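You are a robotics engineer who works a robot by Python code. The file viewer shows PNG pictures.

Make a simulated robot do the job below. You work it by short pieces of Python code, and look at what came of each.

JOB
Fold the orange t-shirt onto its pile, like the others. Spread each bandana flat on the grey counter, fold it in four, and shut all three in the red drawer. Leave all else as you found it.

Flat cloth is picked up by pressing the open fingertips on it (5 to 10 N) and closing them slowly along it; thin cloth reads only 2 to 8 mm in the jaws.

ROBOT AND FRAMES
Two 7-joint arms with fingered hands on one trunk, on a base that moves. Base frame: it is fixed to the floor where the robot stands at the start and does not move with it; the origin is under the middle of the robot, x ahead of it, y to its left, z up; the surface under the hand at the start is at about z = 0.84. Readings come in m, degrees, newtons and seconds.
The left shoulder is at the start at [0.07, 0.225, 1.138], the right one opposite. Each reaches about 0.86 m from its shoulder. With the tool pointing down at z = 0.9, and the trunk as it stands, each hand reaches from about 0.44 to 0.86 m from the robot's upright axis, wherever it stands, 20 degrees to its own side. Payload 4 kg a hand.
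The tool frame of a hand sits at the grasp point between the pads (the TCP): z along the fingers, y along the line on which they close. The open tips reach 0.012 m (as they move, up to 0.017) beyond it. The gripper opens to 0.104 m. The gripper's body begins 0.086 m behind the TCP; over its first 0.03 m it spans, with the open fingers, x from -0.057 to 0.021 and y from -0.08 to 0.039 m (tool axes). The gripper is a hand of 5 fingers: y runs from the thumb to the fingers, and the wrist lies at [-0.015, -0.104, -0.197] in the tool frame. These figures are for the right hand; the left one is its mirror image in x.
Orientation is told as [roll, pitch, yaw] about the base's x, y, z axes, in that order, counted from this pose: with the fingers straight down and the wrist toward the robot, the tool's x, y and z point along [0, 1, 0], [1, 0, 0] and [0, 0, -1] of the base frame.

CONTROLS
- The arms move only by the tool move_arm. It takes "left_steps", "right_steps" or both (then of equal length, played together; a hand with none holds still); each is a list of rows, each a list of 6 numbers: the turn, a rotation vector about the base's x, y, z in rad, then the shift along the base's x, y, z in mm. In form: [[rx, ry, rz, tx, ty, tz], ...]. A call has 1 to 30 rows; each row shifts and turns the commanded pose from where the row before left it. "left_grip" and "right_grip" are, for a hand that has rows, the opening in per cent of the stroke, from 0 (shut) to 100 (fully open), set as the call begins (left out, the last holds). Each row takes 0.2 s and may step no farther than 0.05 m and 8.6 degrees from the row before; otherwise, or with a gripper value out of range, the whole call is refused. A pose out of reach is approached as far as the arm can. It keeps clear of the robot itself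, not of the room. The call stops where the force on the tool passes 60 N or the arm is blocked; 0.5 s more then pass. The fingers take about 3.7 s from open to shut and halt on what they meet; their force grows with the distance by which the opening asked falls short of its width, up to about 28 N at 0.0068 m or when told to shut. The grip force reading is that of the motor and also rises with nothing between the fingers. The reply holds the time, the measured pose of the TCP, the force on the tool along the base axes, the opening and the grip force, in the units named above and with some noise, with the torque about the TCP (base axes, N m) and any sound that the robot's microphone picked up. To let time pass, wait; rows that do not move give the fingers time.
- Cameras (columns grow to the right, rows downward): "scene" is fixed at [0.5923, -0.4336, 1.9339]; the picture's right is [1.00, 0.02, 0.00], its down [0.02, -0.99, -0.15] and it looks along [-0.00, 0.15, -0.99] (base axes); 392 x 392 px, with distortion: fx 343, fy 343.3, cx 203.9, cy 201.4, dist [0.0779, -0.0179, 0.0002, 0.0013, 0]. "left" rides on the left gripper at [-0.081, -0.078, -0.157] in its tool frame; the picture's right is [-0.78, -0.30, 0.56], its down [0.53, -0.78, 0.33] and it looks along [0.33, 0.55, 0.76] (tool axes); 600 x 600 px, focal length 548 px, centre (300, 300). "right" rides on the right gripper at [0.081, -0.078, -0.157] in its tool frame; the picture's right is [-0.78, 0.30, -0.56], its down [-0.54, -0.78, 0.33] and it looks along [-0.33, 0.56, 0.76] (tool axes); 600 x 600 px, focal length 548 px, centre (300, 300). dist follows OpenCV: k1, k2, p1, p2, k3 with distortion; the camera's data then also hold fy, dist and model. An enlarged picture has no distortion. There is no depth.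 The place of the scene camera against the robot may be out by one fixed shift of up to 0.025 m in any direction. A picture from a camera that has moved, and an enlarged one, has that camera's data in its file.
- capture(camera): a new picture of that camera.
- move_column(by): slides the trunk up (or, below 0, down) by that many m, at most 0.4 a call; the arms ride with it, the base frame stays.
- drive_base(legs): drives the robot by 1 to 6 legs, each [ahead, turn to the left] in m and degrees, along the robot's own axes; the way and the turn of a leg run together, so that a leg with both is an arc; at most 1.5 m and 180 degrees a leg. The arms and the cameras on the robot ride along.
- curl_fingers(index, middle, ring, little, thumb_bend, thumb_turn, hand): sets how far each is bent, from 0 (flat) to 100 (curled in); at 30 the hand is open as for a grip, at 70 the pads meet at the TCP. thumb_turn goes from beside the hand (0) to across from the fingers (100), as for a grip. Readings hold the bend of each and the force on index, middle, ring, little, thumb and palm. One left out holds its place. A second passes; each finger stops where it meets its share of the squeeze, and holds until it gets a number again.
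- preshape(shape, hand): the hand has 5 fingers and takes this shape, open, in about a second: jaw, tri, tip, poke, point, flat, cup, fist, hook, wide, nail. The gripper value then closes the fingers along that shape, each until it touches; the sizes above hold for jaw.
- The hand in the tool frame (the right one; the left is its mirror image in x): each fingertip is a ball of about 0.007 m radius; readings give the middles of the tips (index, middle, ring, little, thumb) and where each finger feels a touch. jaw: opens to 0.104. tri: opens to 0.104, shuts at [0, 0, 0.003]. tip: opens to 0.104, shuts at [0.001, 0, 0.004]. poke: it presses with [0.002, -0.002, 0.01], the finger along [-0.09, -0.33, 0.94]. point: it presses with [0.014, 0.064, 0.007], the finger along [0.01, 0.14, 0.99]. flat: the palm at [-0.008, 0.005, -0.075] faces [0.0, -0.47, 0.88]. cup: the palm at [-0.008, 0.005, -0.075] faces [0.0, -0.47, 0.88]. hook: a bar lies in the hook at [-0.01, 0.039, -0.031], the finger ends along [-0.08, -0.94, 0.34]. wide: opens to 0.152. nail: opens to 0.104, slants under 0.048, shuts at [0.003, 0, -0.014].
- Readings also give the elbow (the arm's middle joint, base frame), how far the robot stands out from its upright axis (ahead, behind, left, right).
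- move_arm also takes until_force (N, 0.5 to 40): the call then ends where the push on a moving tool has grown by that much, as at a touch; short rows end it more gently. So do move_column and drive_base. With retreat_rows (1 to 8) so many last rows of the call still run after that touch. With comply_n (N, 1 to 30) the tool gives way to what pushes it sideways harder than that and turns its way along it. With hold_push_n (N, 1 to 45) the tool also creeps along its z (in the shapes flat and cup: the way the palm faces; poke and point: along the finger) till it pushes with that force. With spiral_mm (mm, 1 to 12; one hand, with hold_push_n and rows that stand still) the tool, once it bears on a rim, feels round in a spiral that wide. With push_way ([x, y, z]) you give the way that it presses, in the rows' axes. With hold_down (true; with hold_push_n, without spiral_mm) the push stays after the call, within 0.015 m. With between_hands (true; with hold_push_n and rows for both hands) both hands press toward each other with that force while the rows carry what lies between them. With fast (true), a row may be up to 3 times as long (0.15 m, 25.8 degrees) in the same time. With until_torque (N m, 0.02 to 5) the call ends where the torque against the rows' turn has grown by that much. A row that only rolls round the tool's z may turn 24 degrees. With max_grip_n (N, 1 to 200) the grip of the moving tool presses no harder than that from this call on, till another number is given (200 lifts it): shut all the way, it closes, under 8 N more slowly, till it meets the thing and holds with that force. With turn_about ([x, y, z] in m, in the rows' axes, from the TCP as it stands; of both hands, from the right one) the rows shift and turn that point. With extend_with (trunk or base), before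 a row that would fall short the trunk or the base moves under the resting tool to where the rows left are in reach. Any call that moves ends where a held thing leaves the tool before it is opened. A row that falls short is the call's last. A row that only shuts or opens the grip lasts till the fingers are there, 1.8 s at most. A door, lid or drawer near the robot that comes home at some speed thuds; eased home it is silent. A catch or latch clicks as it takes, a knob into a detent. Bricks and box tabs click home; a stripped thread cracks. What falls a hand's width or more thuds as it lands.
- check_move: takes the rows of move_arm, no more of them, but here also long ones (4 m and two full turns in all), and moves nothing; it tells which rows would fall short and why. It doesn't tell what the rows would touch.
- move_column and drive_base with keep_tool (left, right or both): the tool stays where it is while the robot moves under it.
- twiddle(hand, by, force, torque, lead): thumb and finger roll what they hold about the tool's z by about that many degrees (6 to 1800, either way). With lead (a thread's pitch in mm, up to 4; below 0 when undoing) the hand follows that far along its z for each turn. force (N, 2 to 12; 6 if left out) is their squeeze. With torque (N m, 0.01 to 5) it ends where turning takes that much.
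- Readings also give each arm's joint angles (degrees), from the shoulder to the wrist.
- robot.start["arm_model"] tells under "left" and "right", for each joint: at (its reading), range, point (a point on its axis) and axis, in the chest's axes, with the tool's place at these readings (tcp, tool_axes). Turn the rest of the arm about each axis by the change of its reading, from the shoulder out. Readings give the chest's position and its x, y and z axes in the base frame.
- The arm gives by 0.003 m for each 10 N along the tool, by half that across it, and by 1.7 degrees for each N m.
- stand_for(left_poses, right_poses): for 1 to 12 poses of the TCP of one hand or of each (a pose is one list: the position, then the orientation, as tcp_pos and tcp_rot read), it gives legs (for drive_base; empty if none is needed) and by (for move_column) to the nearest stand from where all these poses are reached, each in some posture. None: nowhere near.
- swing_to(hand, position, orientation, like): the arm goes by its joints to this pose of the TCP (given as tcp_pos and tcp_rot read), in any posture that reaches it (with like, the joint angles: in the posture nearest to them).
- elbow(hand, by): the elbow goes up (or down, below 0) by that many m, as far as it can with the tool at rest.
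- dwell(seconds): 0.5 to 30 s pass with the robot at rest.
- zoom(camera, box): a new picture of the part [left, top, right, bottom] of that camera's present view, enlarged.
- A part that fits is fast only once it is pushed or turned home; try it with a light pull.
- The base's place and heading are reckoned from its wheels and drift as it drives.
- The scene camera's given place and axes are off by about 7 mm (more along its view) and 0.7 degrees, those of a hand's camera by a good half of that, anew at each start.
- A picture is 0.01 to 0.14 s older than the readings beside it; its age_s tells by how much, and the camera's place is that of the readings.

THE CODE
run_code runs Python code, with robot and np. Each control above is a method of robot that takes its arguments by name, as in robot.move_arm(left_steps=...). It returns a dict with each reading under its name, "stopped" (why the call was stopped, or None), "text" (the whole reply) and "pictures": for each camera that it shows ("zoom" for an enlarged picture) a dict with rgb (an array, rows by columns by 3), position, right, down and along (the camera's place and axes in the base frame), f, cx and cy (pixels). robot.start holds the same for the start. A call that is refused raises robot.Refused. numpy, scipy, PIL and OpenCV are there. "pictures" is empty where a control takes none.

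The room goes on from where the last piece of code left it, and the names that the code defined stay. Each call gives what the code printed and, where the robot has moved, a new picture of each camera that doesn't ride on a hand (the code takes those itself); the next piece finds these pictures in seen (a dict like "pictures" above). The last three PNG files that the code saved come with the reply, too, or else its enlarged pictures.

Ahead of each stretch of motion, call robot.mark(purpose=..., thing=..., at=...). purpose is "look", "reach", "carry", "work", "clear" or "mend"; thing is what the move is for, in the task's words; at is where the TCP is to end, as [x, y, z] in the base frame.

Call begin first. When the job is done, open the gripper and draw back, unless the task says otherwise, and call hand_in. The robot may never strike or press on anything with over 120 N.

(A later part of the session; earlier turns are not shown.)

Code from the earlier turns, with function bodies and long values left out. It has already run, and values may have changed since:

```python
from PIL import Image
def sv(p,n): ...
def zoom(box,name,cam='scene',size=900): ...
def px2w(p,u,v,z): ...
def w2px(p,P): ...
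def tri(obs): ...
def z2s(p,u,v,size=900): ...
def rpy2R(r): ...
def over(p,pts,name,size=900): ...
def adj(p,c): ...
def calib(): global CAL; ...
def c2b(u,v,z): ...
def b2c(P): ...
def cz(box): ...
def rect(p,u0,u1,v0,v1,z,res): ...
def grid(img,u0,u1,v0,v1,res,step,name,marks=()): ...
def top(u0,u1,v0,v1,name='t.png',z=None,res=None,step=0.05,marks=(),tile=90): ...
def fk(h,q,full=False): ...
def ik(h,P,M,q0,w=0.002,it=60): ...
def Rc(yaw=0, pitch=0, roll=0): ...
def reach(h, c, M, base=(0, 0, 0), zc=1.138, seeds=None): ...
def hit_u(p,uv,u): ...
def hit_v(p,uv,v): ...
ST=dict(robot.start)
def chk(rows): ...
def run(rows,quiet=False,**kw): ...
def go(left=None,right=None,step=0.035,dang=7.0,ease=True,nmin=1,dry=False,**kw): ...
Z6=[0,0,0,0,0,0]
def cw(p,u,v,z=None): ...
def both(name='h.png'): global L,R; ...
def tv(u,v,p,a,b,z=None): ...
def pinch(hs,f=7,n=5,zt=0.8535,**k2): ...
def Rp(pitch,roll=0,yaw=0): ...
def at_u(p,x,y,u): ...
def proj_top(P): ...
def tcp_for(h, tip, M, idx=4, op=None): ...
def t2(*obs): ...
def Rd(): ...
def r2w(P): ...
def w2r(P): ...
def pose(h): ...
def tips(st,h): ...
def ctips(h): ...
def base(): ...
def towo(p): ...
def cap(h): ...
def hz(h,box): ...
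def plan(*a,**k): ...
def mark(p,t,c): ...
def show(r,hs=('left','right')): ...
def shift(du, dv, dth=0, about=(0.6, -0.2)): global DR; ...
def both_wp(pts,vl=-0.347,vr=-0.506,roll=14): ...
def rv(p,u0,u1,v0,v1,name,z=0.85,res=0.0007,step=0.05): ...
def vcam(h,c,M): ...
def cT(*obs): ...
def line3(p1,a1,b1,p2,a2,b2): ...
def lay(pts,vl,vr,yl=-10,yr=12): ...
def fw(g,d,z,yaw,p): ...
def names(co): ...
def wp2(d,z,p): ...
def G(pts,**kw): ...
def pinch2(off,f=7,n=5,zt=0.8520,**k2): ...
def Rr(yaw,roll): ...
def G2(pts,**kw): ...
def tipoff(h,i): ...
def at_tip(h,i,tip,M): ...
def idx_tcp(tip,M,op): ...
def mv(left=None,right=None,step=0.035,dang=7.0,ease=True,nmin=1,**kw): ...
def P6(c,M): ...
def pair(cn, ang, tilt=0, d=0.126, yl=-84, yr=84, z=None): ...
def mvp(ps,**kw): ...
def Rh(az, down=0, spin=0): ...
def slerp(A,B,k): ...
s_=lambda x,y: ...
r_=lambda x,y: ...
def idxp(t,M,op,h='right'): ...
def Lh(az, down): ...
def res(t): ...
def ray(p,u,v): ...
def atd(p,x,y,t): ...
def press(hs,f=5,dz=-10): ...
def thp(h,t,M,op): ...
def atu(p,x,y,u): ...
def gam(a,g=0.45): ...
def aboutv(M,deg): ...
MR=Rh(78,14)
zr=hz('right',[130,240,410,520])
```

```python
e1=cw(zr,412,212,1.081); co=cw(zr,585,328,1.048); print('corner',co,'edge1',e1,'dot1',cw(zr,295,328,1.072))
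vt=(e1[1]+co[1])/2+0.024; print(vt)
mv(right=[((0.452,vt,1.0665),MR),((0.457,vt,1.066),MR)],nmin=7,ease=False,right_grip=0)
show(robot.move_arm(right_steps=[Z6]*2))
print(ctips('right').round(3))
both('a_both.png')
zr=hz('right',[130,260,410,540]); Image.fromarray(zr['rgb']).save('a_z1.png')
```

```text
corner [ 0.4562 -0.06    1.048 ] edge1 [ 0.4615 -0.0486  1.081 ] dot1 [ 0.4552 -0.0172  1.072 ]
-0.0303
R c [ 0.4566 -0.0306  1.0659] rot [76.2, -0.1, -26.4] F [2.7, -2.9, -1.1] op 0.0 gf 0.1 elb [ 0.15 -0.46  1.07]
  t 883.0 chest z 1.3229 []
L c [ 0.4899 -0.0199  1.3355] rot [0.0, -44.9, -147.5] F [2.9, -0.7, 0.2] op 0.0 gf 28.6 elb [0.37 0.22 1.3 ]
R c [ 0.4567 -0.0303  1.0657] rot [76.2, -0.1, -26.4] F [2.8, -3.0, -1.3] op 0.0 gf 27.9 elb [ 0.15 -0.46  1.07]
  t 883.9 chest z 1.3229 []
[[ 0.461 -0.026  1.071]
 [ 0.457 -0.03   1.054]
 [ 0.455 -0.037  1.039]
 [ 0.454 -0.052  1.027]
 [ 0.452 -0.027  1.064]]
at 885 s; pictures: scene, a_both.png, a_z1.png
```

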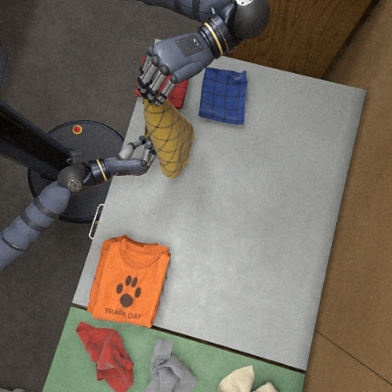

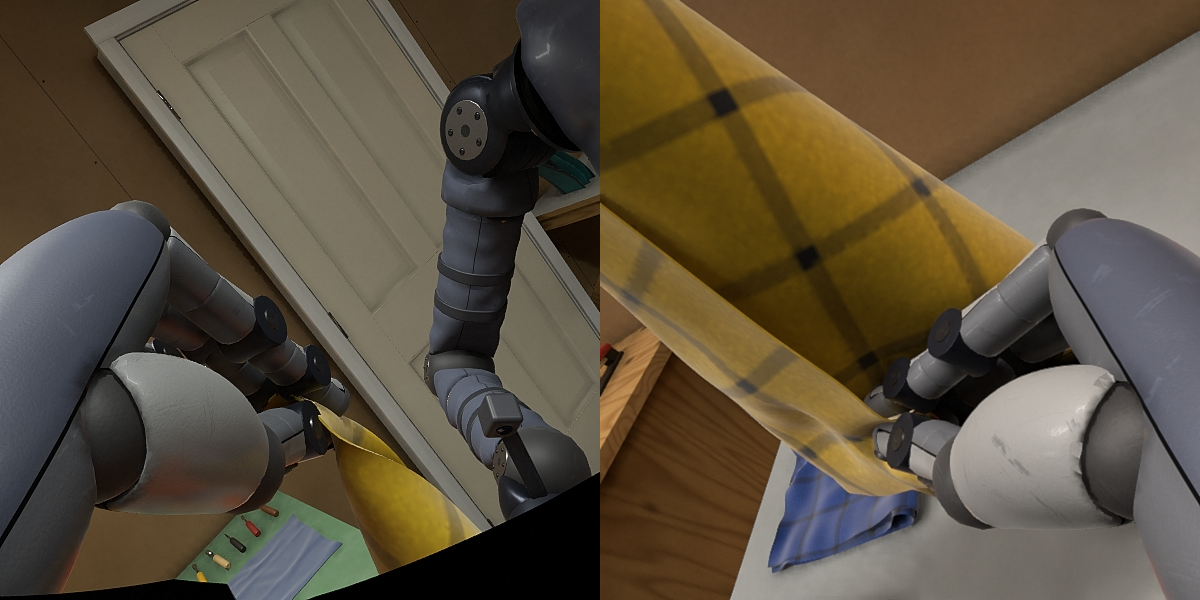

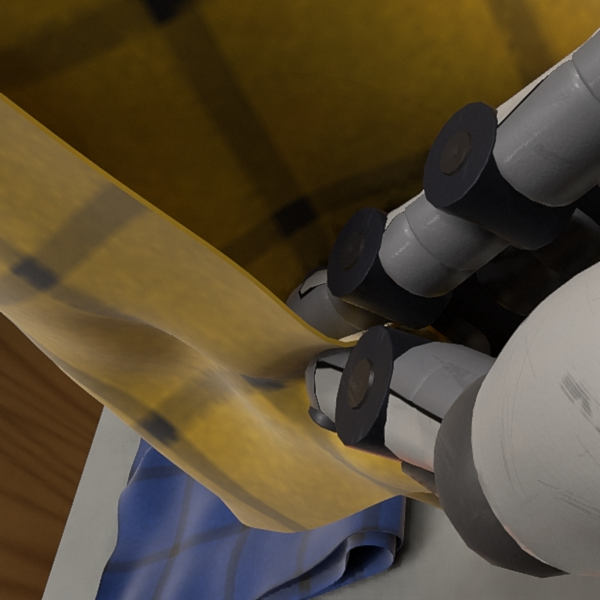

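```python
both('h.png')
p=robot.capture(camera='scene')['pictures']['scene']
Image.fromarray(p['rgb']).resize((980,980),Image.LANCZOS).save('s.png')
print(base()); 
for h in ['left','right']: print(h,pose(h)[0].round(4),ctips(h),ST[h+'_ft_force'],ST[h+'_opening'],ST[h+'_grip_force'],[k for k in ST if h in k and 'joint' in k], ST.get(h+'_joints'))
print(ST.keys())
```

```text
(-0.0314, -0.053, -0.2)
left [ 0.4899 -0.0199  1.3355] [[ 0.4814 -0.0177  1.3349]
 [ 0.4962 -0.0286  1.3317]
 [ 0.5099 -0.0392  1.3348]
 [ 0.5261 -0.0429  1.3456]
 [ 0.4909 -0.02    1.3311]] [2.9, -0.7, 0.2] 0.0 28.6 ['left_joint angles', "left joints allow a turn about the tool's z of"] None
right [ 0.4567 -0.0303  1.0657] [[ 0.4607 -0.0263  1.0706]
 [ 0.4568 -0.0295  1.0536]
 [ 0.4553 -0.0369  1.0386]
 [ 0.4538 -0.0515  1.0272]
 [ 0.4521 -0.0266  1.064 ]] [2.8, -3.0, -1.3] 0.0 27.9 ['right_joint angles', "right joints allow a turn about the tool's z of"] None
dict_keys(['stopped', 'text', 'clock', 'left_tcp_pos', 'left_tcp_rot', 'left_ft_force', 'left_wrist_torque', 'left_opening', 'left_grip_force', 'left_shape', 'left_bend', 'left_finger forces', 'left_fingertips', 'left_joint angles', 'left_elbow', 'right_tcp_pos', 'right_tcp_rot', 'right_ft_force', 'right_wrist_torque', 'right_opening', 'right_grip_force', 'right_shape', 'right_bend', 'right_finger forces', 'right_fingertips', 'right_joint angles', 'right_elbow', 'trunk travel left (down, up)', 'robot x, y, heading', 'stands out', 'chest position', 'chest axes', 'pictures', 'arm_model', "left joints allow a turn about the tool's z of", "right joints allow a turn about the tool's z of", 'stopped in row 4 (left hand)', 'left_mean force', 'right_mean force', 'left_touch', 'stopped in row 5 (left hand)', 'right_touch', 'right_still pressing with',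 'left hand out of reach, approached as far as the arm can', 'stopped in row 3 (left hand)'])
at 886 s; pictures: h.png, s.png
```

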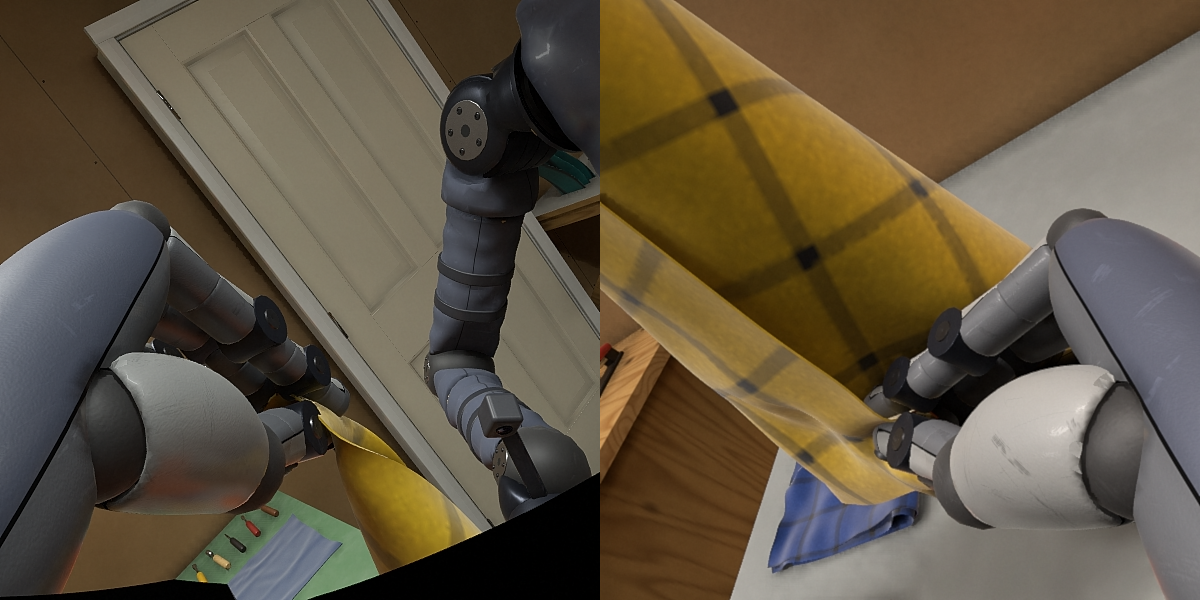

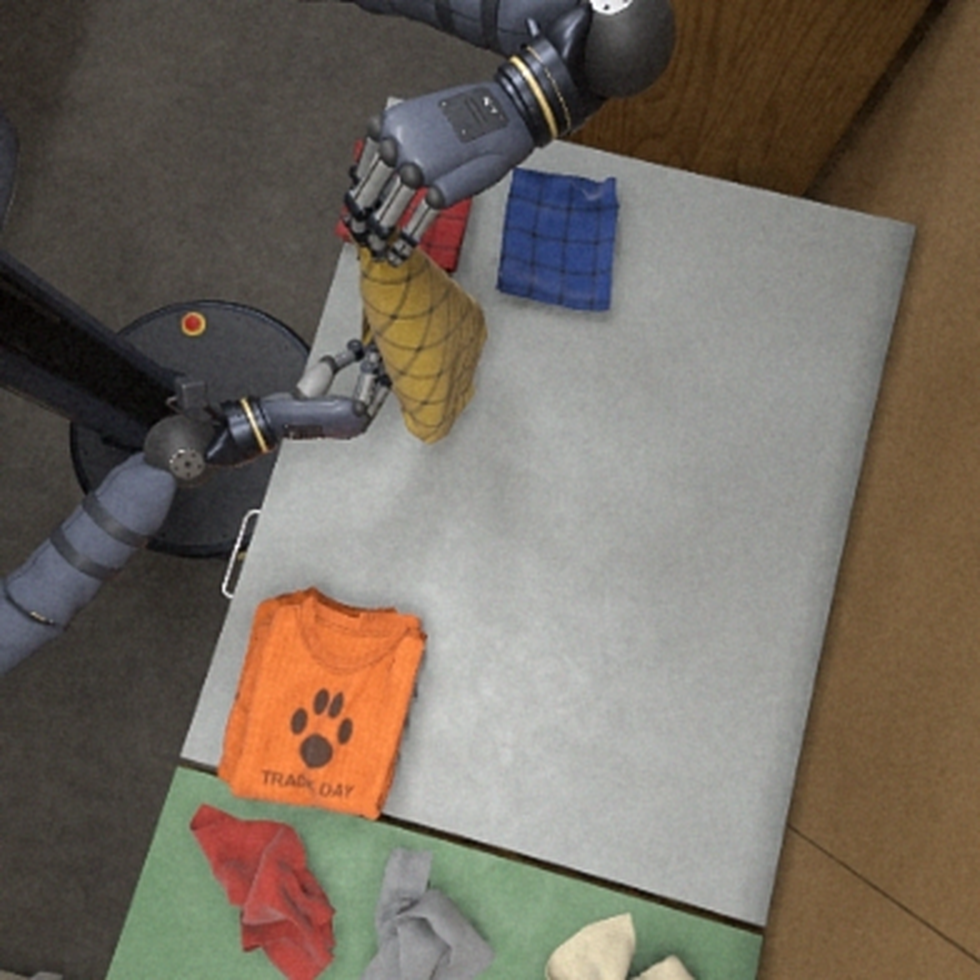

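```python
pl,Ml=pose('left'); pr,Mr=pose('right')
m0=(pl+pr)/2; d0=(pl-pr); print(np.linalg.norm(d0)); d0/=np.linalg.norm(d0)
m1=np.array([0.68,-0.06,1.21]); d1=np.array([0,1.,0])
wl=[];wr=[]
N=6
for i in range(1,N+1):
    k=i/N
    ang=np.arccos(d0@d1); d=(np.sin((1-k)*ang)*d0+np.sin(k*ang)*d1)/np.sin(ang)
    m=m0+(m1-m0)*k+np.array([0,0,0.035*np.sin(np.pi*k)])
    sp=0.262+0.004*k
    kk=min(1,k*1.15)
    wl.append((tuple(m+d*sp/2),Rc(-133+123*kk,45-17*k)))
    wr.append((tuple(m-d*sp/2),slerp(Mr,Rc(10,28),k)))
    print(np.round(wl[-1][0],3),np.round(wr[-1][0],3),reach('left',*wl[-1],base(),1.323),reach('right',*wr[-1],base(),1.323))
rows=go(left=wl,right=wr,dry=True)
```

```text
0.27204170636135905
[0.523 0.007 1.344] [ 0.492 -0.069  1.095] (np.float64(0.0), array([ 76.,  20., -34.,  59., 128., -96., -58.]), array([0.35, 0.27, 1.27])) (np.float64(0.0001), array([ 11.,  20., -24., 120.,  28., -45.,  67.]), array([ 0.11, -0.38,  1.02]))
[0.556 0.032 1.346] [ 0.528 -0.105  1.123] (np.float64(0.0), array([ 71.,  29., -31.,  75., 115., -78., -44.]), array([0.32, 0.32, 1.25])) (np.float64(0.0), array([ 21.,  25., -25., 119.,  30., -54.,  63.]), array([ 0.16, -0.41,  1.05]))
[0.588 0.053 1.331] [ 0.565 -0.138  1.149] (np.float64(0.0001), array([ 67.,  36., -31.,  89.,  95., -63., -24.]), array([0.3 , 0.36, 1.23])) (np.float64(0.0), array([ 32.,  28., -26., 115.,  32., -60.,  56.]), array([ 0.21, -0.43,  1.08]))
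[0.619 0.067 1.301] [ 0.603 -0.164  1.173] (np.float64(0.0), array([ 64.,  37., -35.,  99.,  64., -59.,   6.]), array([0.29, 0.36, 1.22])) (np.float64(0.0001), array([-64., 138.,  49., 109.,  17., -31., 129.]), array([ 0.27, -0.49,  1.42]))
[0.65  0.074 1.259] [ 0.641 -0.183  1.193] (np.float64(0.0), array([ 62.,  32., -41., 102.,  31., -68.,  33.]), array([0.3 , 0.33, 1.2 ])) (np.float64(0.0001), array([-64., 141.,  53., 102.,  30., -33., 107.]), array([ 0.28, -0.47,  1.43]))
[0.68  0.073 1.21 ] [ 0.68  -0.193  1.21 ] (np.float64(0.0), array([ 60.,  27., -43.,  94.,  24., -67.,  35.]), array([0.31, 0.31, 1.19])) (np.float64(0.0), array([ 58.,  27., -39.,  94.,  24., -67.,  31.]), array([ 0.3 , -0.42,  1.18]))
21 rows every row is in reach
left fingertips at the last pose, as now bent (base frame): [[0.689, -0.103, 1.207], [0.694, -0.086, 1.206], [0.7, -0.069, 1.209], [0.702, -0.055, 1.221], [0.687, -0.093, 1.205]]
right fingertips at the last pose, as now bent (base frame): [[0.628, -0.347, 1.208], [0.624, -0.365, 1.207], [0.621, -0.381, 1.211], [0.616, -0.396, 1.222], [0.62, -0.354, 1.206]]
at 886 s; pictures: scene
```

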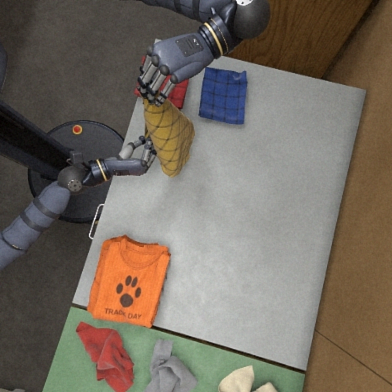

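```python
mark('work','yellow bandana',wl[-1][0])
mv(left=wl,right=wr,step=0.03,dang=6)
both('h.png')
p=cz([100,60,300,260]); Image.fromarray(p['rgb']).save('s.png')
```

```text
STOPPED: stopped in row 18 (left hand): the force on the tool passed its limit at 76 N (the readings are from after the stop); the commanded pose is now the measured one
L c [0.614  0.0656 1.3057] rot [-0.2, -34.1, -56.7] F [2.9, -0.1, -1.5] op 0.0 gf 27.9 elb [0.27 0.41 1.31]
R c [ 0.597  -0.16    1.1698] rot [29.7, -21.3, -17.1] F [-0.4, -2.4, -1.3] op 0.0 gf 27.8 elb [ 0.26 -0.52  1.27]
  t 889.8 chest z 1.3231 ['stops so far: 1, the hardest at 76 N', 'stopped in row 18 (left hand): the force on the tool passed its limit at 76 N (the readings are from after the stop); the commanded pose is now the measured one']
at 890 s; hardest force stop 76 N; pictures: scene, h.png, s.png
```

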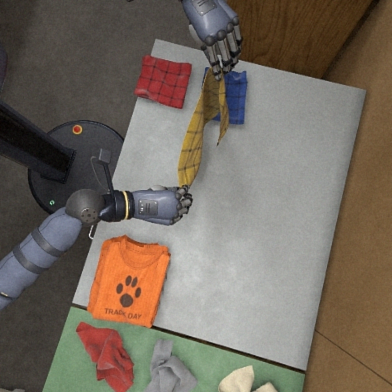

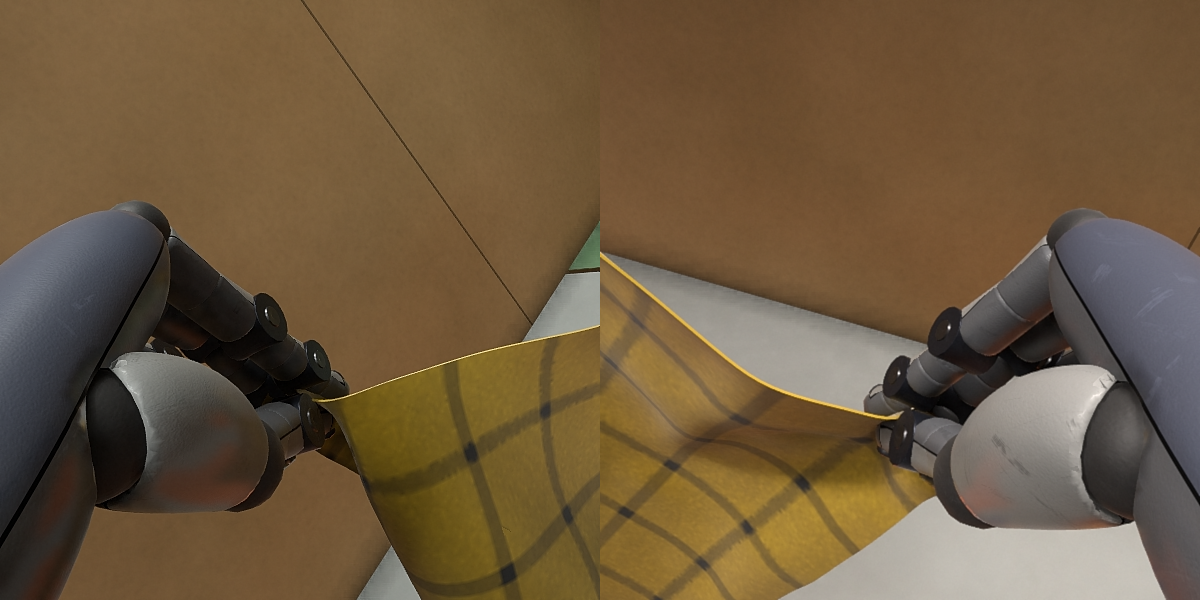

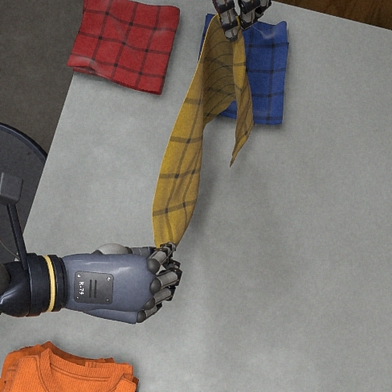

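```python
a=hz('left',[230,320,430,520]); b=hz('right',[180,320,380,520])
Image.fromarray(np.hstack([gam(a['rgb']),gam(b['rgb'])])).save('h.png')
c=cz([165,55,255,145]); d=cz([150,115,240,205])
Image.fromarray(np.hstack([c['rgb'],d['rgb']])).resize((1568,784),Image.LANCZOS).save('s.png')
print(ST['text'])
```

```text
clock: 889.8
left_tcp_pos: [0.6231, -0.086, 1.3057]
left_tcp_rot: [-0.2, -34.1, -56.7]
left_ft_force: [2.9, -0.1, -1.5]
left_wrist_torque: [-0.02, 0.23, -0.25]
left_opening: 0.0
left_grip_force: 27.9
left_shape: jaw
left_bend: [68.0, 71.0, 72.0, 72.0, 71.0, 100.0]
left_finger forces: [0.1, 0.0, 0.0, 0.0, 0.0, 0.0]
left_fingertips: [[-0.0071, 0.0055, 0.0052], [0.0105, 0.0001, 0.0041], [0.0278, -0.0002, 0.0008], [0.0421, 0.0015, -0.0128], [0.0016, -0.0007, 0.0018]]
left_joint angles: [84.0, 50.0, -66.2, 97.9, 81.8, -38.7, 7.0]
left_elbow: [0.3709, 0.335, 1.307]
right_tcp_pos: [0.5509, -0.3004, 1.1698]
right_tcp_rot: [29.7, -21.3, -17.1]
right_ft_force: [-0.4, -2.4, -1.3]
right_wrist_torque: [0.39, -0.03, 0.22]
right_opening: 0.0
right_grip_force: 27.8
right_shape: jaw
right_bend: [70.0, 71.0, 72.0, 72.0, 70.0, 100.0]
right_finger forces: [0.1, 0.0, 0.0, 0.0, 0.1, 0.0]
right_fingertips: [[0.0076, 0.0035, 0.0037], [-0.0115, 0.0011, 0.0042], [-0.0279, 0.0, 0.0], [-0.0425, 0.0016, -0.0115], [-0.0012, -0.0041, 0.0021]]
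right_joint angles: [74.6, 49.4, -77.5, 110.0, 32.9, -45.4, 85.7]
right_elbow: [0.135, -0.564, 1.266]
left joints allow a turn about the tool's z of: [160.0, -170.0]
right joints allow a turn about the tool's z of: [130.0, -30.0]
trunk travel left (down, up): [-0.818, 0.122]
robot x, y, heading: [-0.0315, -0.0415, -14.5]
stands out: [0.68, 0.27, 0.54, 0.53]
chest position: [-0.0326, -0.0423, 1.3231]
chest axes: [[0.968, -0.2509, 0.0001], [0.2509, 0.968, 0.0001], [-0.0001, -0.0001, 1.0]]
stops so far: 1, the hardest at 76 N
stopped in row 18 (left hand): the force on the tool passed its limit at 76 N (the readings are from after the stop); the commanded pose is now the measured one
at 894 s; pictures: h.png, s.png
```

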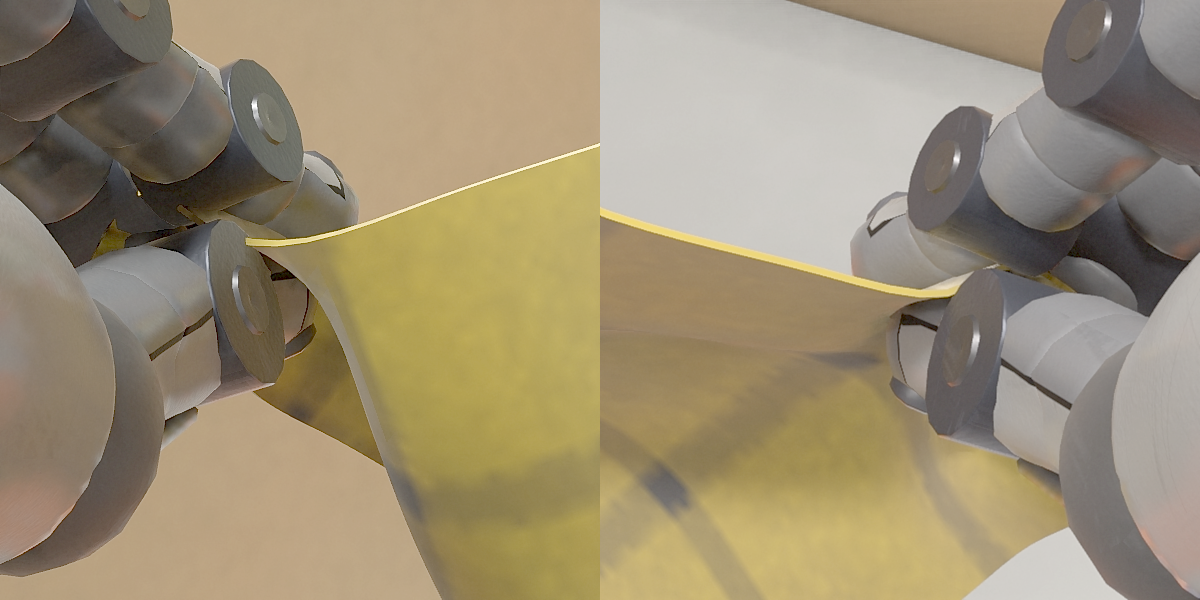

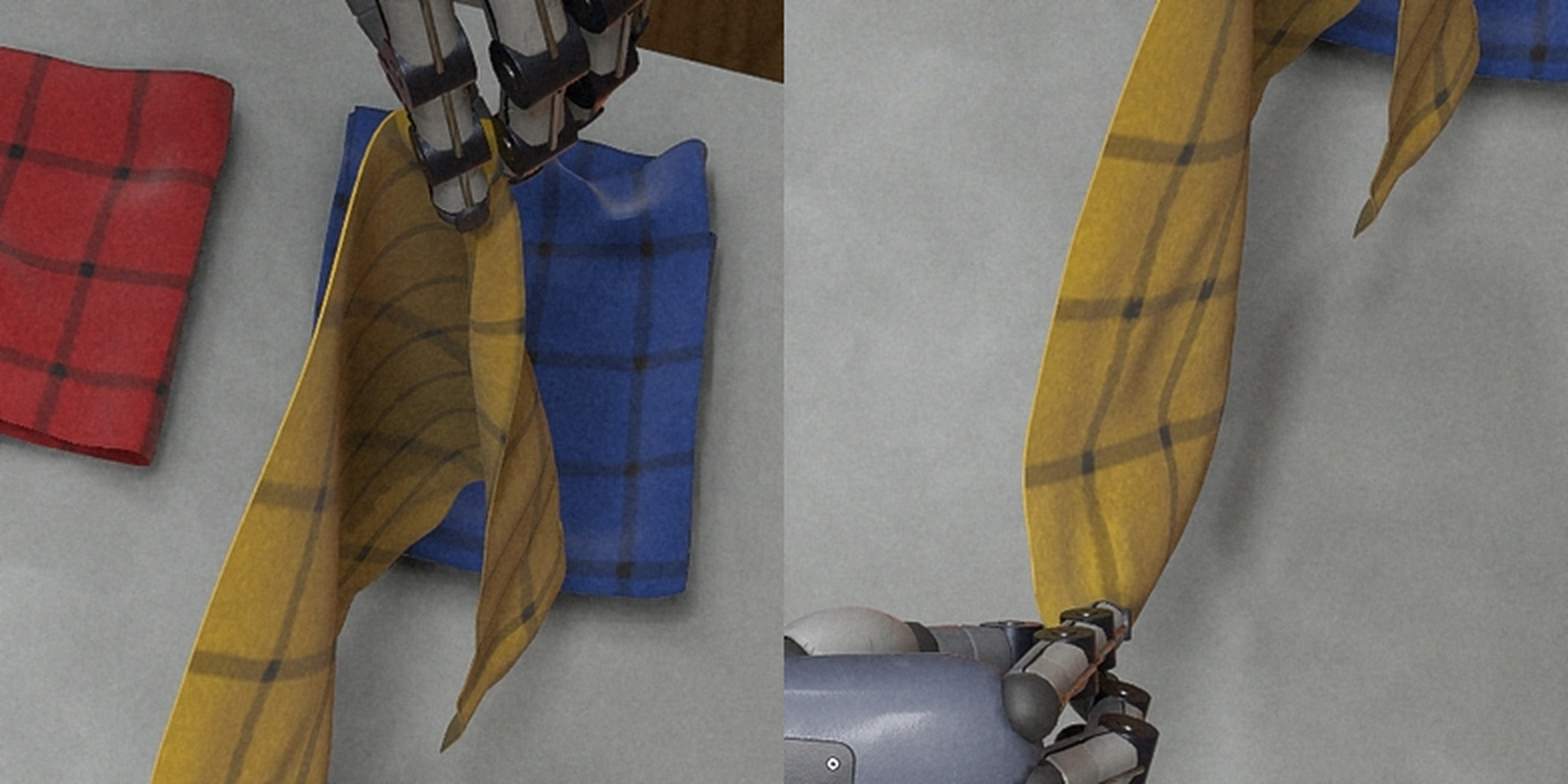

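```python
pl,Ml=pose('left'); pr,Mr=pose('right')
m0=(pl+pr)/2; d0=(pl-pr); s0=np.linalg.norm(d0); d0/=s0
m1=np.array([0.68,-0.06,1.215]); d1=np.array([0,1.,0])
wl=[];wr=[]
for k in (0.25,0.6,1.0):
    ang=np.arccos(d0@d1); d=(np.sin((1-k)*ang)*d0+np.sin(k*ang)*d1)/np.sin(ang)
    m=m0+(m1-m0)*k
    sp=0.250
    wl.append((tuple(m+d*sp/2),slerp(Ml,Rc(-5,28),k)))
    wr.append((tuple(m-d*sp/2),slerp(Mr,Rc(5,28),k)))
mark('work','yellow bandana',wl[-1][0])
mv(left=wl,right=wr,step=0.02,dang=4.5)
both('h.png')
p=cz([140,70,300,230]); Image.fromarray(p['rgb']).resize((900,900),Image.LANCZOS).save('s.png')
```

```text
STOPPED: stopped in row 4 (left hand): the force on the tool passed its limit at 73 N (the readings are from after the stop); the commanded pose is now the measured one
L c [0.6266 0.0643 1.2875] rot [-0.6, -32.7, -49.9] F [2.4, 0.1, -0.9] op 0.0 gf 28.2 elb [0.27 0.4  1.3 ]
R c [ 0.6129 -0.1643  1.1797] rot [25.1, -22.8, -16.2] F [-0.1, -0.3, 0.2] op 0.0 gf 28.3 elb [ 0.27 -0.51  1.27]
  t 895.1 chest z 1.3231 ['stops so far: 2, the hardest at 76 N', 'stopped in row 4 (left hand): the force on the tool passed its limit at 73 N (the readings are from after the stop); the commanded pose is now the measured one']
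at 896 s; hardest force stop 73 N; pictures: scene, h.png, s.png
```

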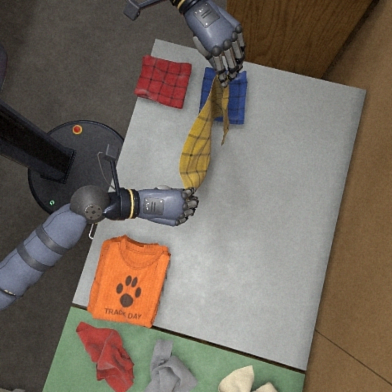

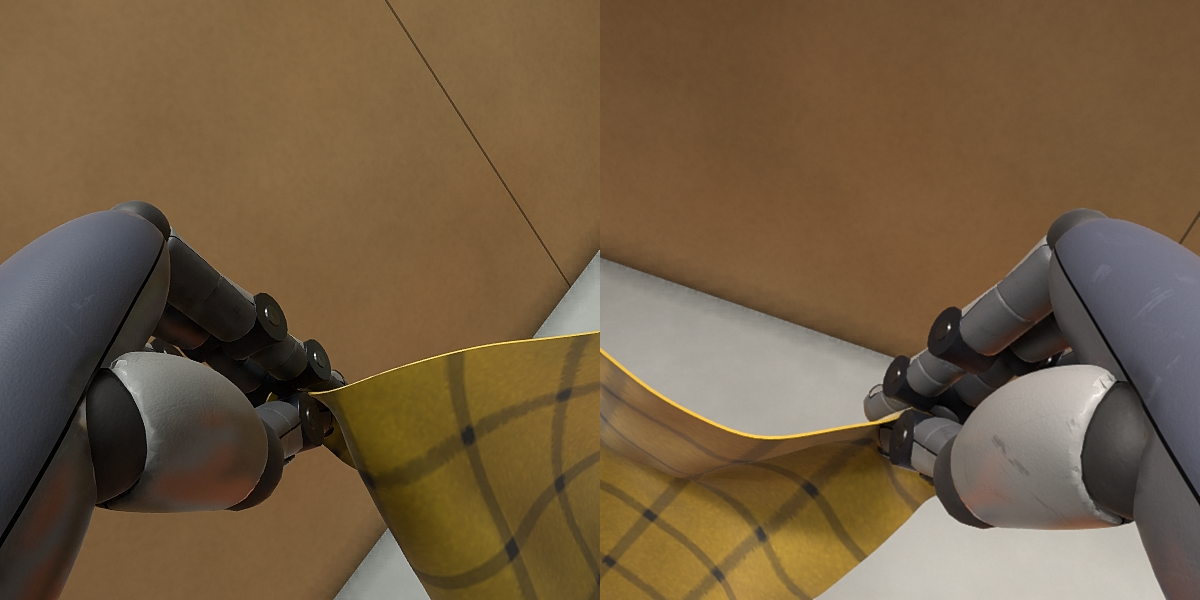

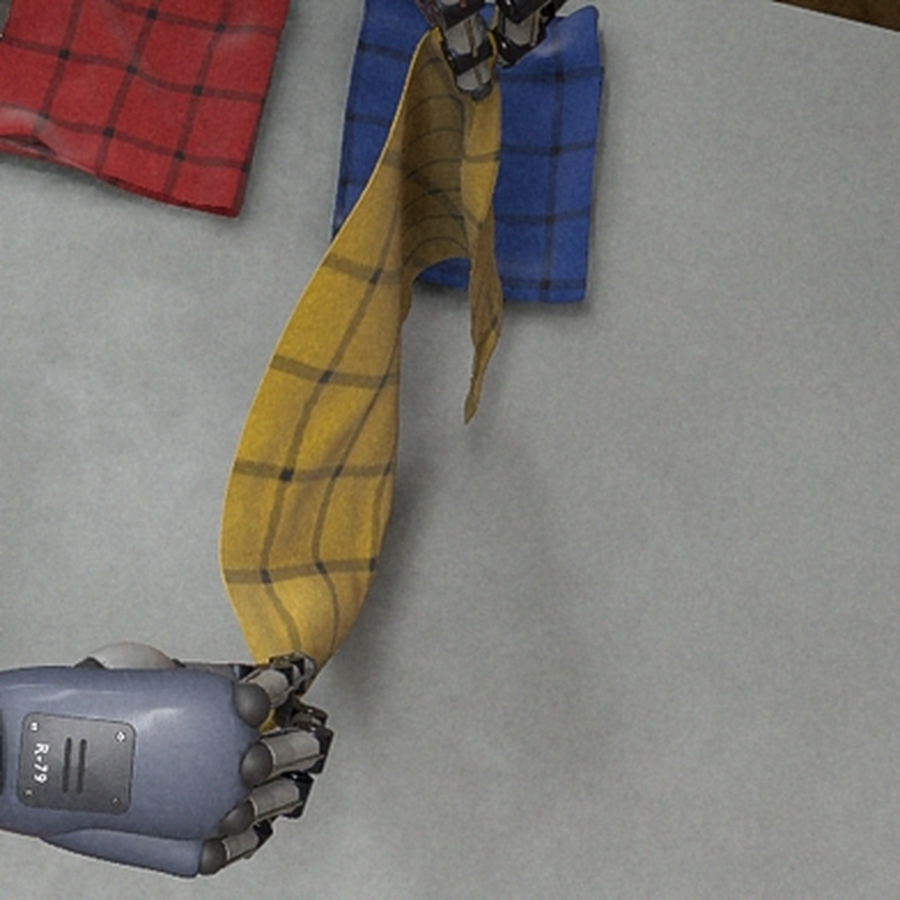

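```python
print(ST['text'])
top(0.26,0.76,0.05,0.42,'t.png')
am=robot.start['arm_model']['left']
print(am)
a=hz('left',[230,320,430,520]); Image.fromarray(gam(a['rgb'])).save('h.png')
```

```text
clock: 895.1
left_tcp_pos: [0.6349, -0.0904, 1.2875]
left_tcp_rot: [-0.6, -32.7, -49.9]
left_ft_force: [2.4, 0.1, -0.9]
left_wrist_torque: [0.16, -0.01, -0.3]
left_opening: 0.0
left_grip_force: 28.2
left_shape: jaw
left_bend: [68.0, 71.0, 72.0, 72.0, 71.0, 100.0]
left_finger forces: [0.0, 0.0, 0.0, 0.1, 0.0, 0.0]
left_fingertips: [[-0.0071, 0.0055, 0.0052], [0.0105, 0.0007, 0.0052], [0.0278, -0.0002, 0.0008], [0.0421, 0.0015, -0.0128], [0.0009, -0.0009, 0.0013]]
left_joint angles: [83.5, 48.4, -68.0, 99.0, 68.3, -40.1, 20.8]
left_elbow: [0.3749, 0.327, 1.304]
right_tcp_pos: [0.5652, -0.3085, 1.1797]
right_tcp_rot: [25.1, -22.8, -16.2]
right_ft_force: [-0.1, -0.3, 0.2]
right_wrist_torque: [0.22, 0.23, 0.01]
right_opening: 0.0
right_grip_force: 28.3
right_shape: jaw
right_bend: [70.0, 71.0, 72.0, 72.0, 70.0, 100.0]
right_finger forces: [0.1, 0.1, 0.0, 0.0, 0.0, 0.0]
right_fingertips: [[0.0076, 0.0035, 0.0037], [-0.0113, 0.0011, 0.0046], [-0.0279, 0.0, 0.0], [-0.0425, 0.0016, -0.0115], [-0.0012, -0.0041, 0.0021]]
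right_joint angles: [77.1, 47.3, -77.9, 107.4, 33.8, -48.4, 81.8]
right_elbow: [0.147, -0.558, 1.274]
left joints allow a turn about the tool's z of: [170.0, -160.0]
right joints allow a turn about the tool's z of: [130.0, -30.0]
trunk travel left (down, up): [-0.818, 0.122]
robot x, y, heading: [-0.0316, -0.0415, -14.5]
stands out: [0.69, 0.27, 0.54, 0.53]
chest position: [-0.0329, -0.0428, 1.3231]
chest axes: [[0.968, -0.2509, 0.0002], [0.2509, 0.968, 0.0005], [-0.0003, -0.0005, 1.0]]
stops so far: 2, the hardest at 76 N
stopped in row 4 (left hand): the force on the tool passed its limit at 73 N (the readings are from after the stop); the commanded pose is now the measured one
top: u=0.760-row*0.00050, v=0.420-col*0.00050
{'at': [66.89, 6.72, -39.54, 97.18, 25.9, -115.19, 45.19], 'range': [[-66.0, 170.0], [-23.0, 147.0], [-147.0, 147.0], [2.0, 144.0], [-164.0, 164.0], [-115.0, 115.0], [-172.0, 172.0]], 'point': [[0.0698, 0.1552, 0.0001], [0.0698, 0.2252, 0.0], [0.1603, 0.2368, -0.0385], [0.3787, 0.2511, -0.115], [0.4229, 0.1882, -0.0492], [0.4765, 0.0529, 0.1033], [0.5096, 0.053, 0.0594]], 'axis': [[0.0, -1.0, 0.0002], [0.3924, 0.0001, 0.9198], [-0.9135, -0.1169, 0.3897], [-0.1668, -0.766, -0.6208], [-0.2541, 0.6417, -0.7236], [-0.5662, -0.7052, -0.4267], [-0.6014, -0.0005, 0.7989]], 'slides': [False, False, False, False, False, False, False], 'tcp': [0.5809, 0.038, -0.094], 'tool_axes': [[-0.0009, 1.0, -0.0001], [1.0, 0.0009, -0.0005], [-0.0005, -0.0001, -1.0]]}
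at 898 s; pictures: t.png, h.png
```

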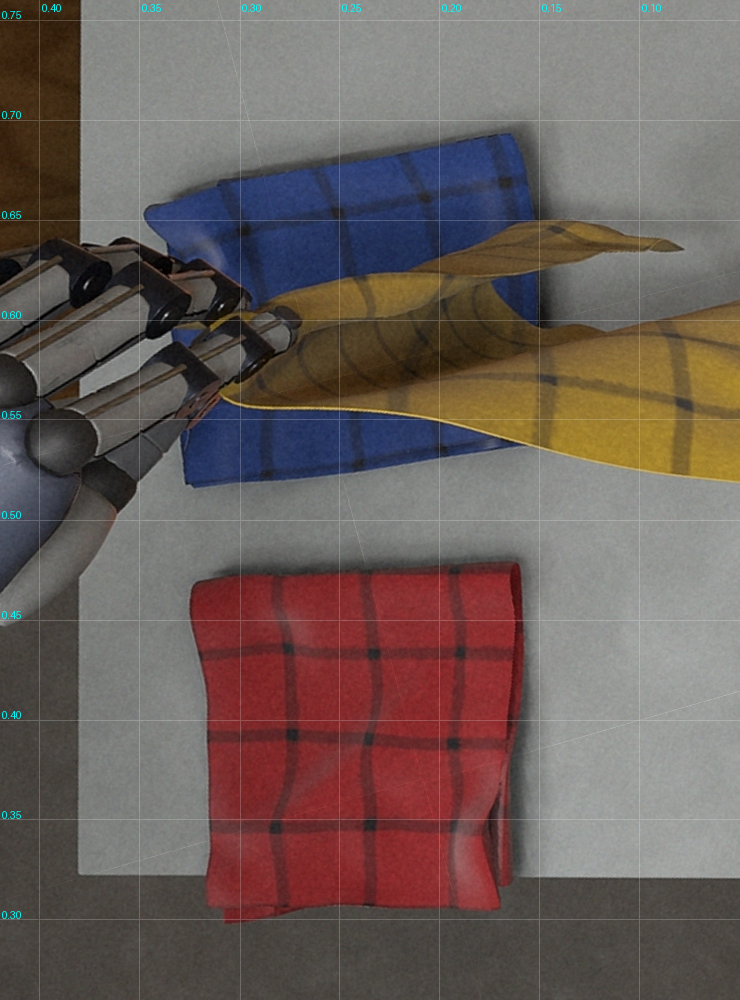

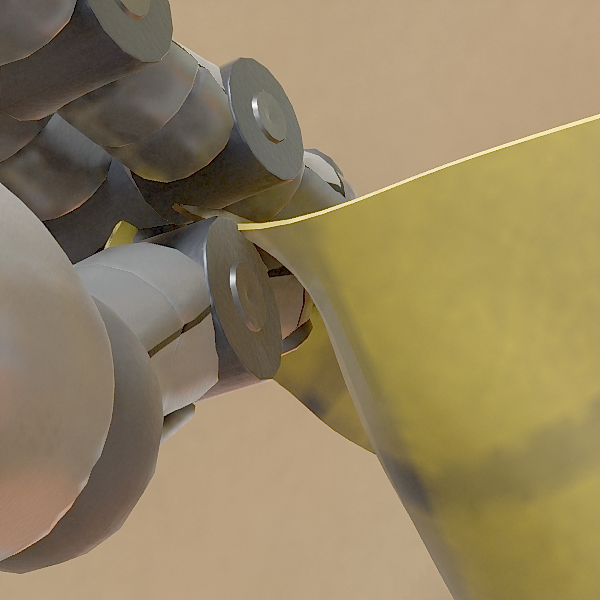

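```python
ims=[]
for i in range(3):
    r=robot.dwell(seconds=0.5)
    print(r['clock'],r['stopped'],r['left_ft_force'],r.get('left_mean force'),r['right_ft_force'],r.get('right_mean force'),r['left_fingertips'][1],r['left_fingertips'][4],r['left_tcp_pos'])
    ims.append(cz([130,50,260,200])['rgb'])
Image.fromarray(np.hstack(ims)).resize((ims[0].shape[1]*3*3//2,ims[0].shape[0]*3//2),Image.LANCZOS).save('s.png')
```

```text
898.5 None [2.3, 0.0, -1.2] [2.27, -0.01, -1.17] [-0.5, -1.4, -0.4] [-0.41, -1.37, -0.46] [0.0105, 0.0007, 0.0052] [0.0009, -0.0009, 0.0013] [0.6352, -0.0903, 1.2876]
899.1 None [2.3, 0.0, -1.2] [2.3, -0.01, -1.17] [-0.5, -1.3, -0.4] [-0.41, -1.31, -0.47] [0.0105, 0.0007, 0.0052] [0.0009, -0.0009, 0.0013] [0.6352, -0.0903, 1.2876]
899.6 None [2.3, 0.0, -1.1] [2.29, -0.01, -1.16] [-0.5, -1.3, -0.5] [-0.4, -1.35, -0.47] [0.0105, 0.0007, 0.0052] [0.0009, -0.0009, 0.0013] [0.6352, -0.0903, 1.2876]
at 900 s; pictures: scene, s.png
```

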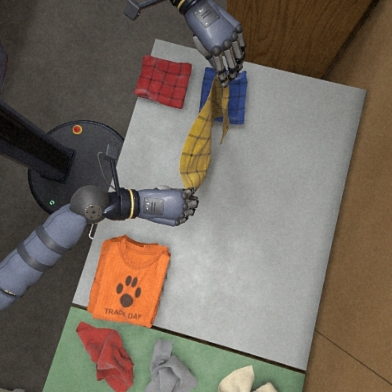

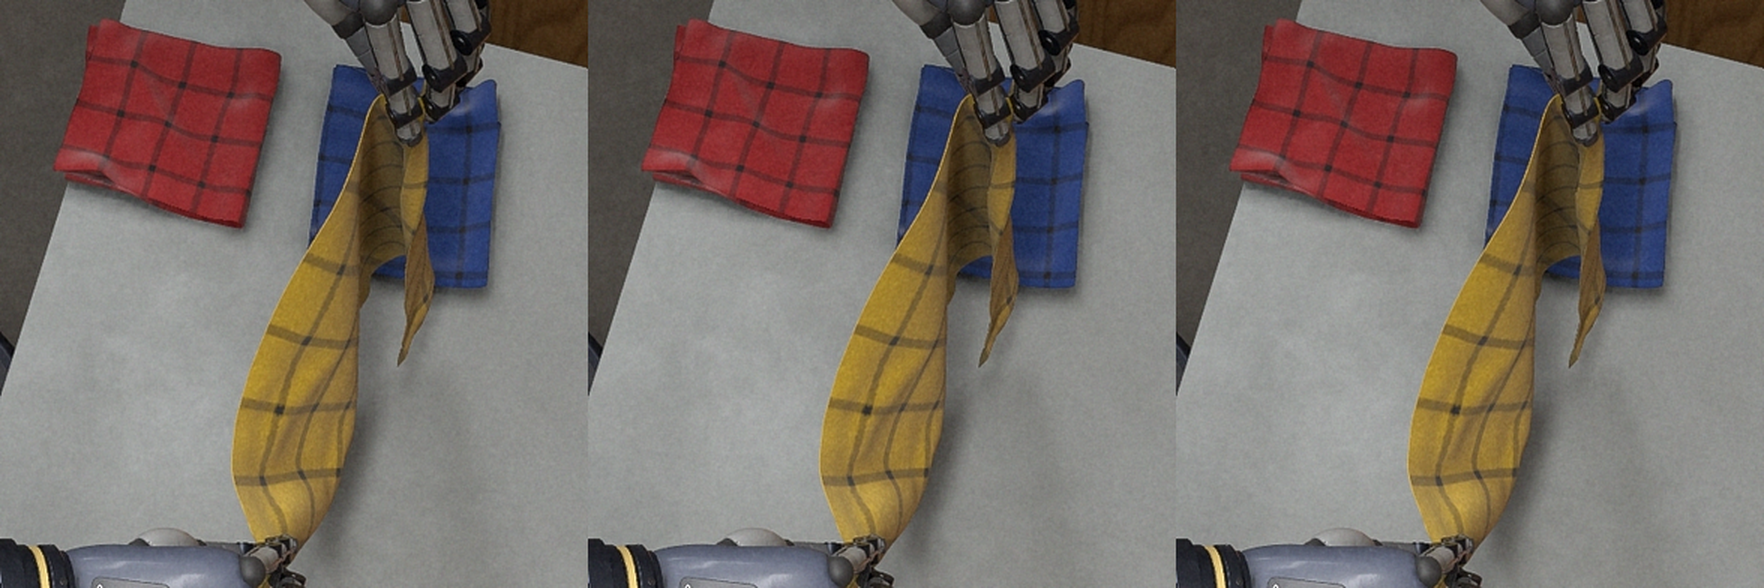

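```python
ST.update({k:v for k,v in r.items() if k!='pictures'})
pl,Ml=pose('left'); pr,Mr=pose('right')
m0=(pl+pr)/2; d0=(pl-pr); s0=np.linalg.norm(d0); d0/=s0; print(s0)
m1=np.array([0.67,-0.06,1.225]); d1=np.array([0,1.,0])
wl=[];wr=[]
for k in (0.5,1.0):
    ang=np.arccos(d0@d1); d=(np.sin((1-k)*ang)*d0+np.sin(k*ang)*d1)/np.sin(ang)
    m=m0+(m1-m0)*k
    sp=0.252
    wl.append((tuple(m+d*sp/2),slerp(Ml,Rc(-5,28),k)))
    wr.append((tuple(m-d*sp/2),slerp(Mr,Rc(5,28),k)))
mv(left=wl,right=wr,step=0.006,dang=1.8,until_force=25)
both('h.png')
p=cz([140,70,300,230]); Image.fromarray(p['rgb']).resize((900,900),Image.LANCZOS).save('s.png')
```

```text
0.2527130784110708
L c [0.6701 0.0665 1.2252] rot [-0.1, -28.2, -18.9] F [2.1, 2.7, -1.2] op 0.0 gf 28.5 elb [0.32 0.34 1.27]
R c [ 0.6701 -0.186   1.2254] rot [-0.3, -28.0, -9.3] F [-2.2, 0.0, -0.7] op 0.0 gf 28.1 elb [ 0.31 -0.47  1.32]
  t 904.1 chest z 1.3237 ['stops so far: 2, the hardest at 76 N']
at 905 s; pictures: scene, h.png, s.png
```

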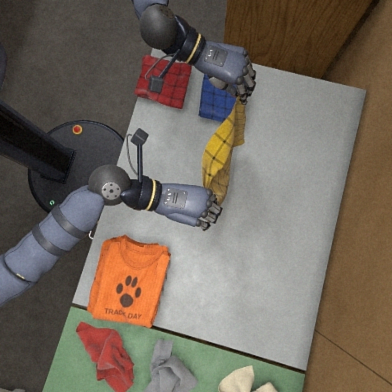

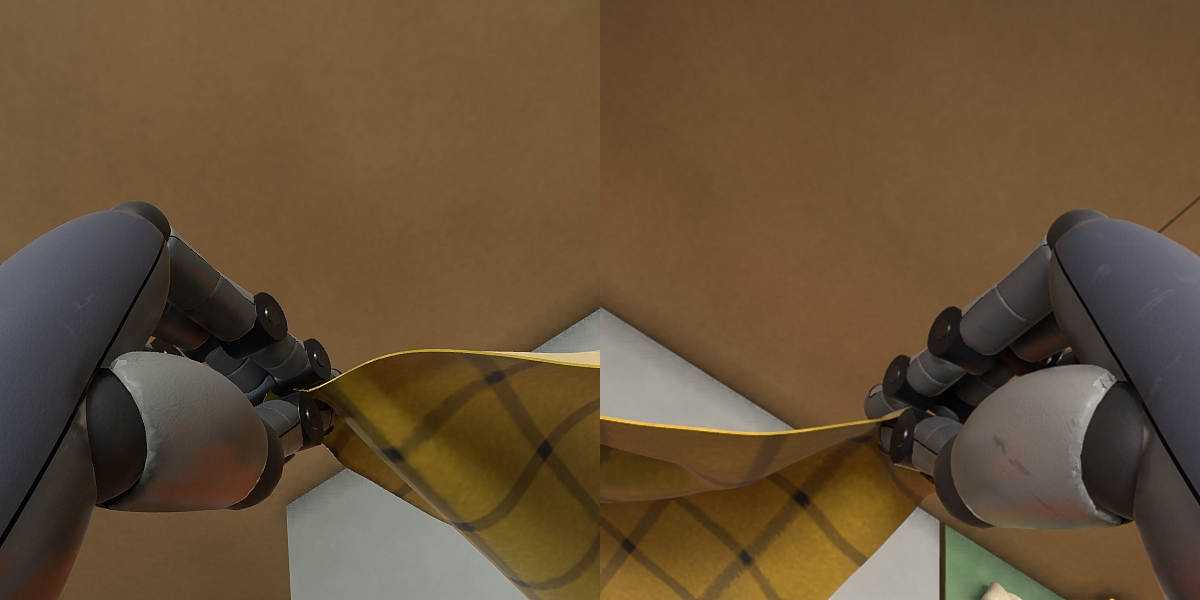

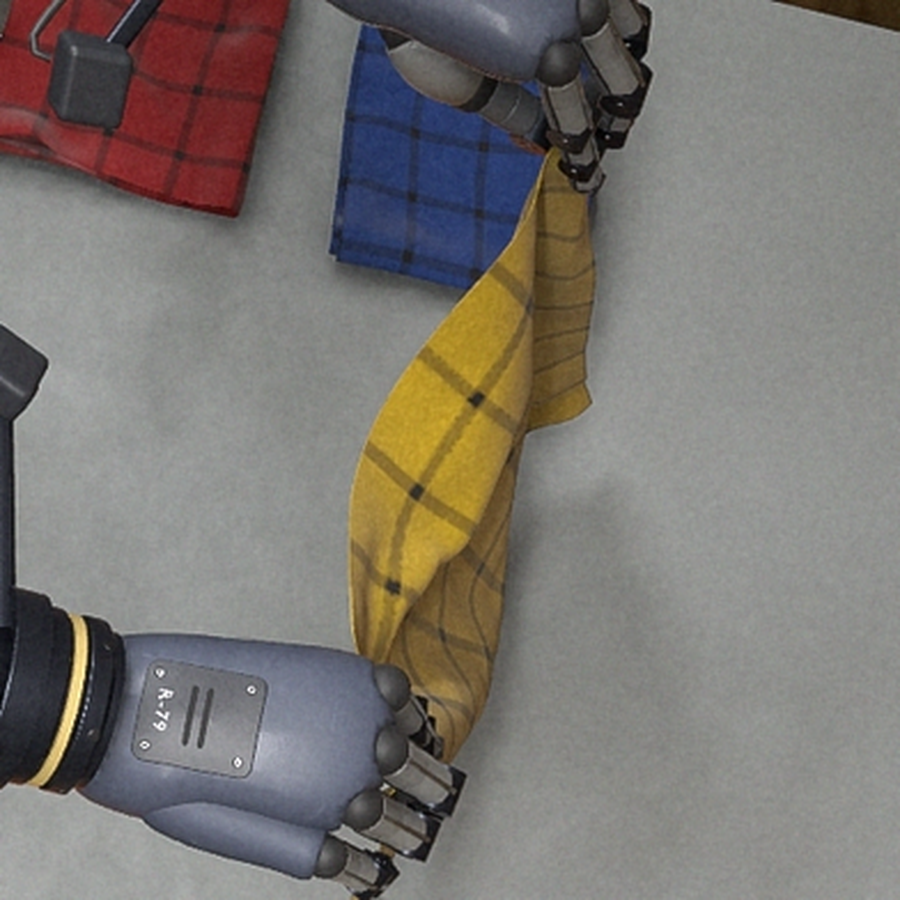

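```python
mv(left=[((0.675,0.077,1.22),Rc(-3,28))],right=[((0.675,-0.197,1.22),Rc(3,28))],step=0.002,dang=1.0,until_force=8)
both('h.png')
p=cz([160,70,300,240]); Image.fromarray(p['rgb']).resize((840,1020),Image.LANCZOS).save('s.png')
```

```text
L c [0.6745 0.0768 1.2202] rot [0.5, -28.0, -17.8] F [1.3, 0.5, -1.0] op 0.0 gf 28.1 elb [0.31 0.35 1.28]
R c [ 0.675  -0.197   1.2194] rot [0.0, -27.9, -10.9] F [1.1, -0.9, -1.1] op 0.0 gf 28.1 elb [ 0.31 -0.47  1.31]
  t 910.0 chest z 1.3229 ['stops so far: 2, the hardest at 76 N']
at 910 s; pictures: scene, h.png, s.png
```

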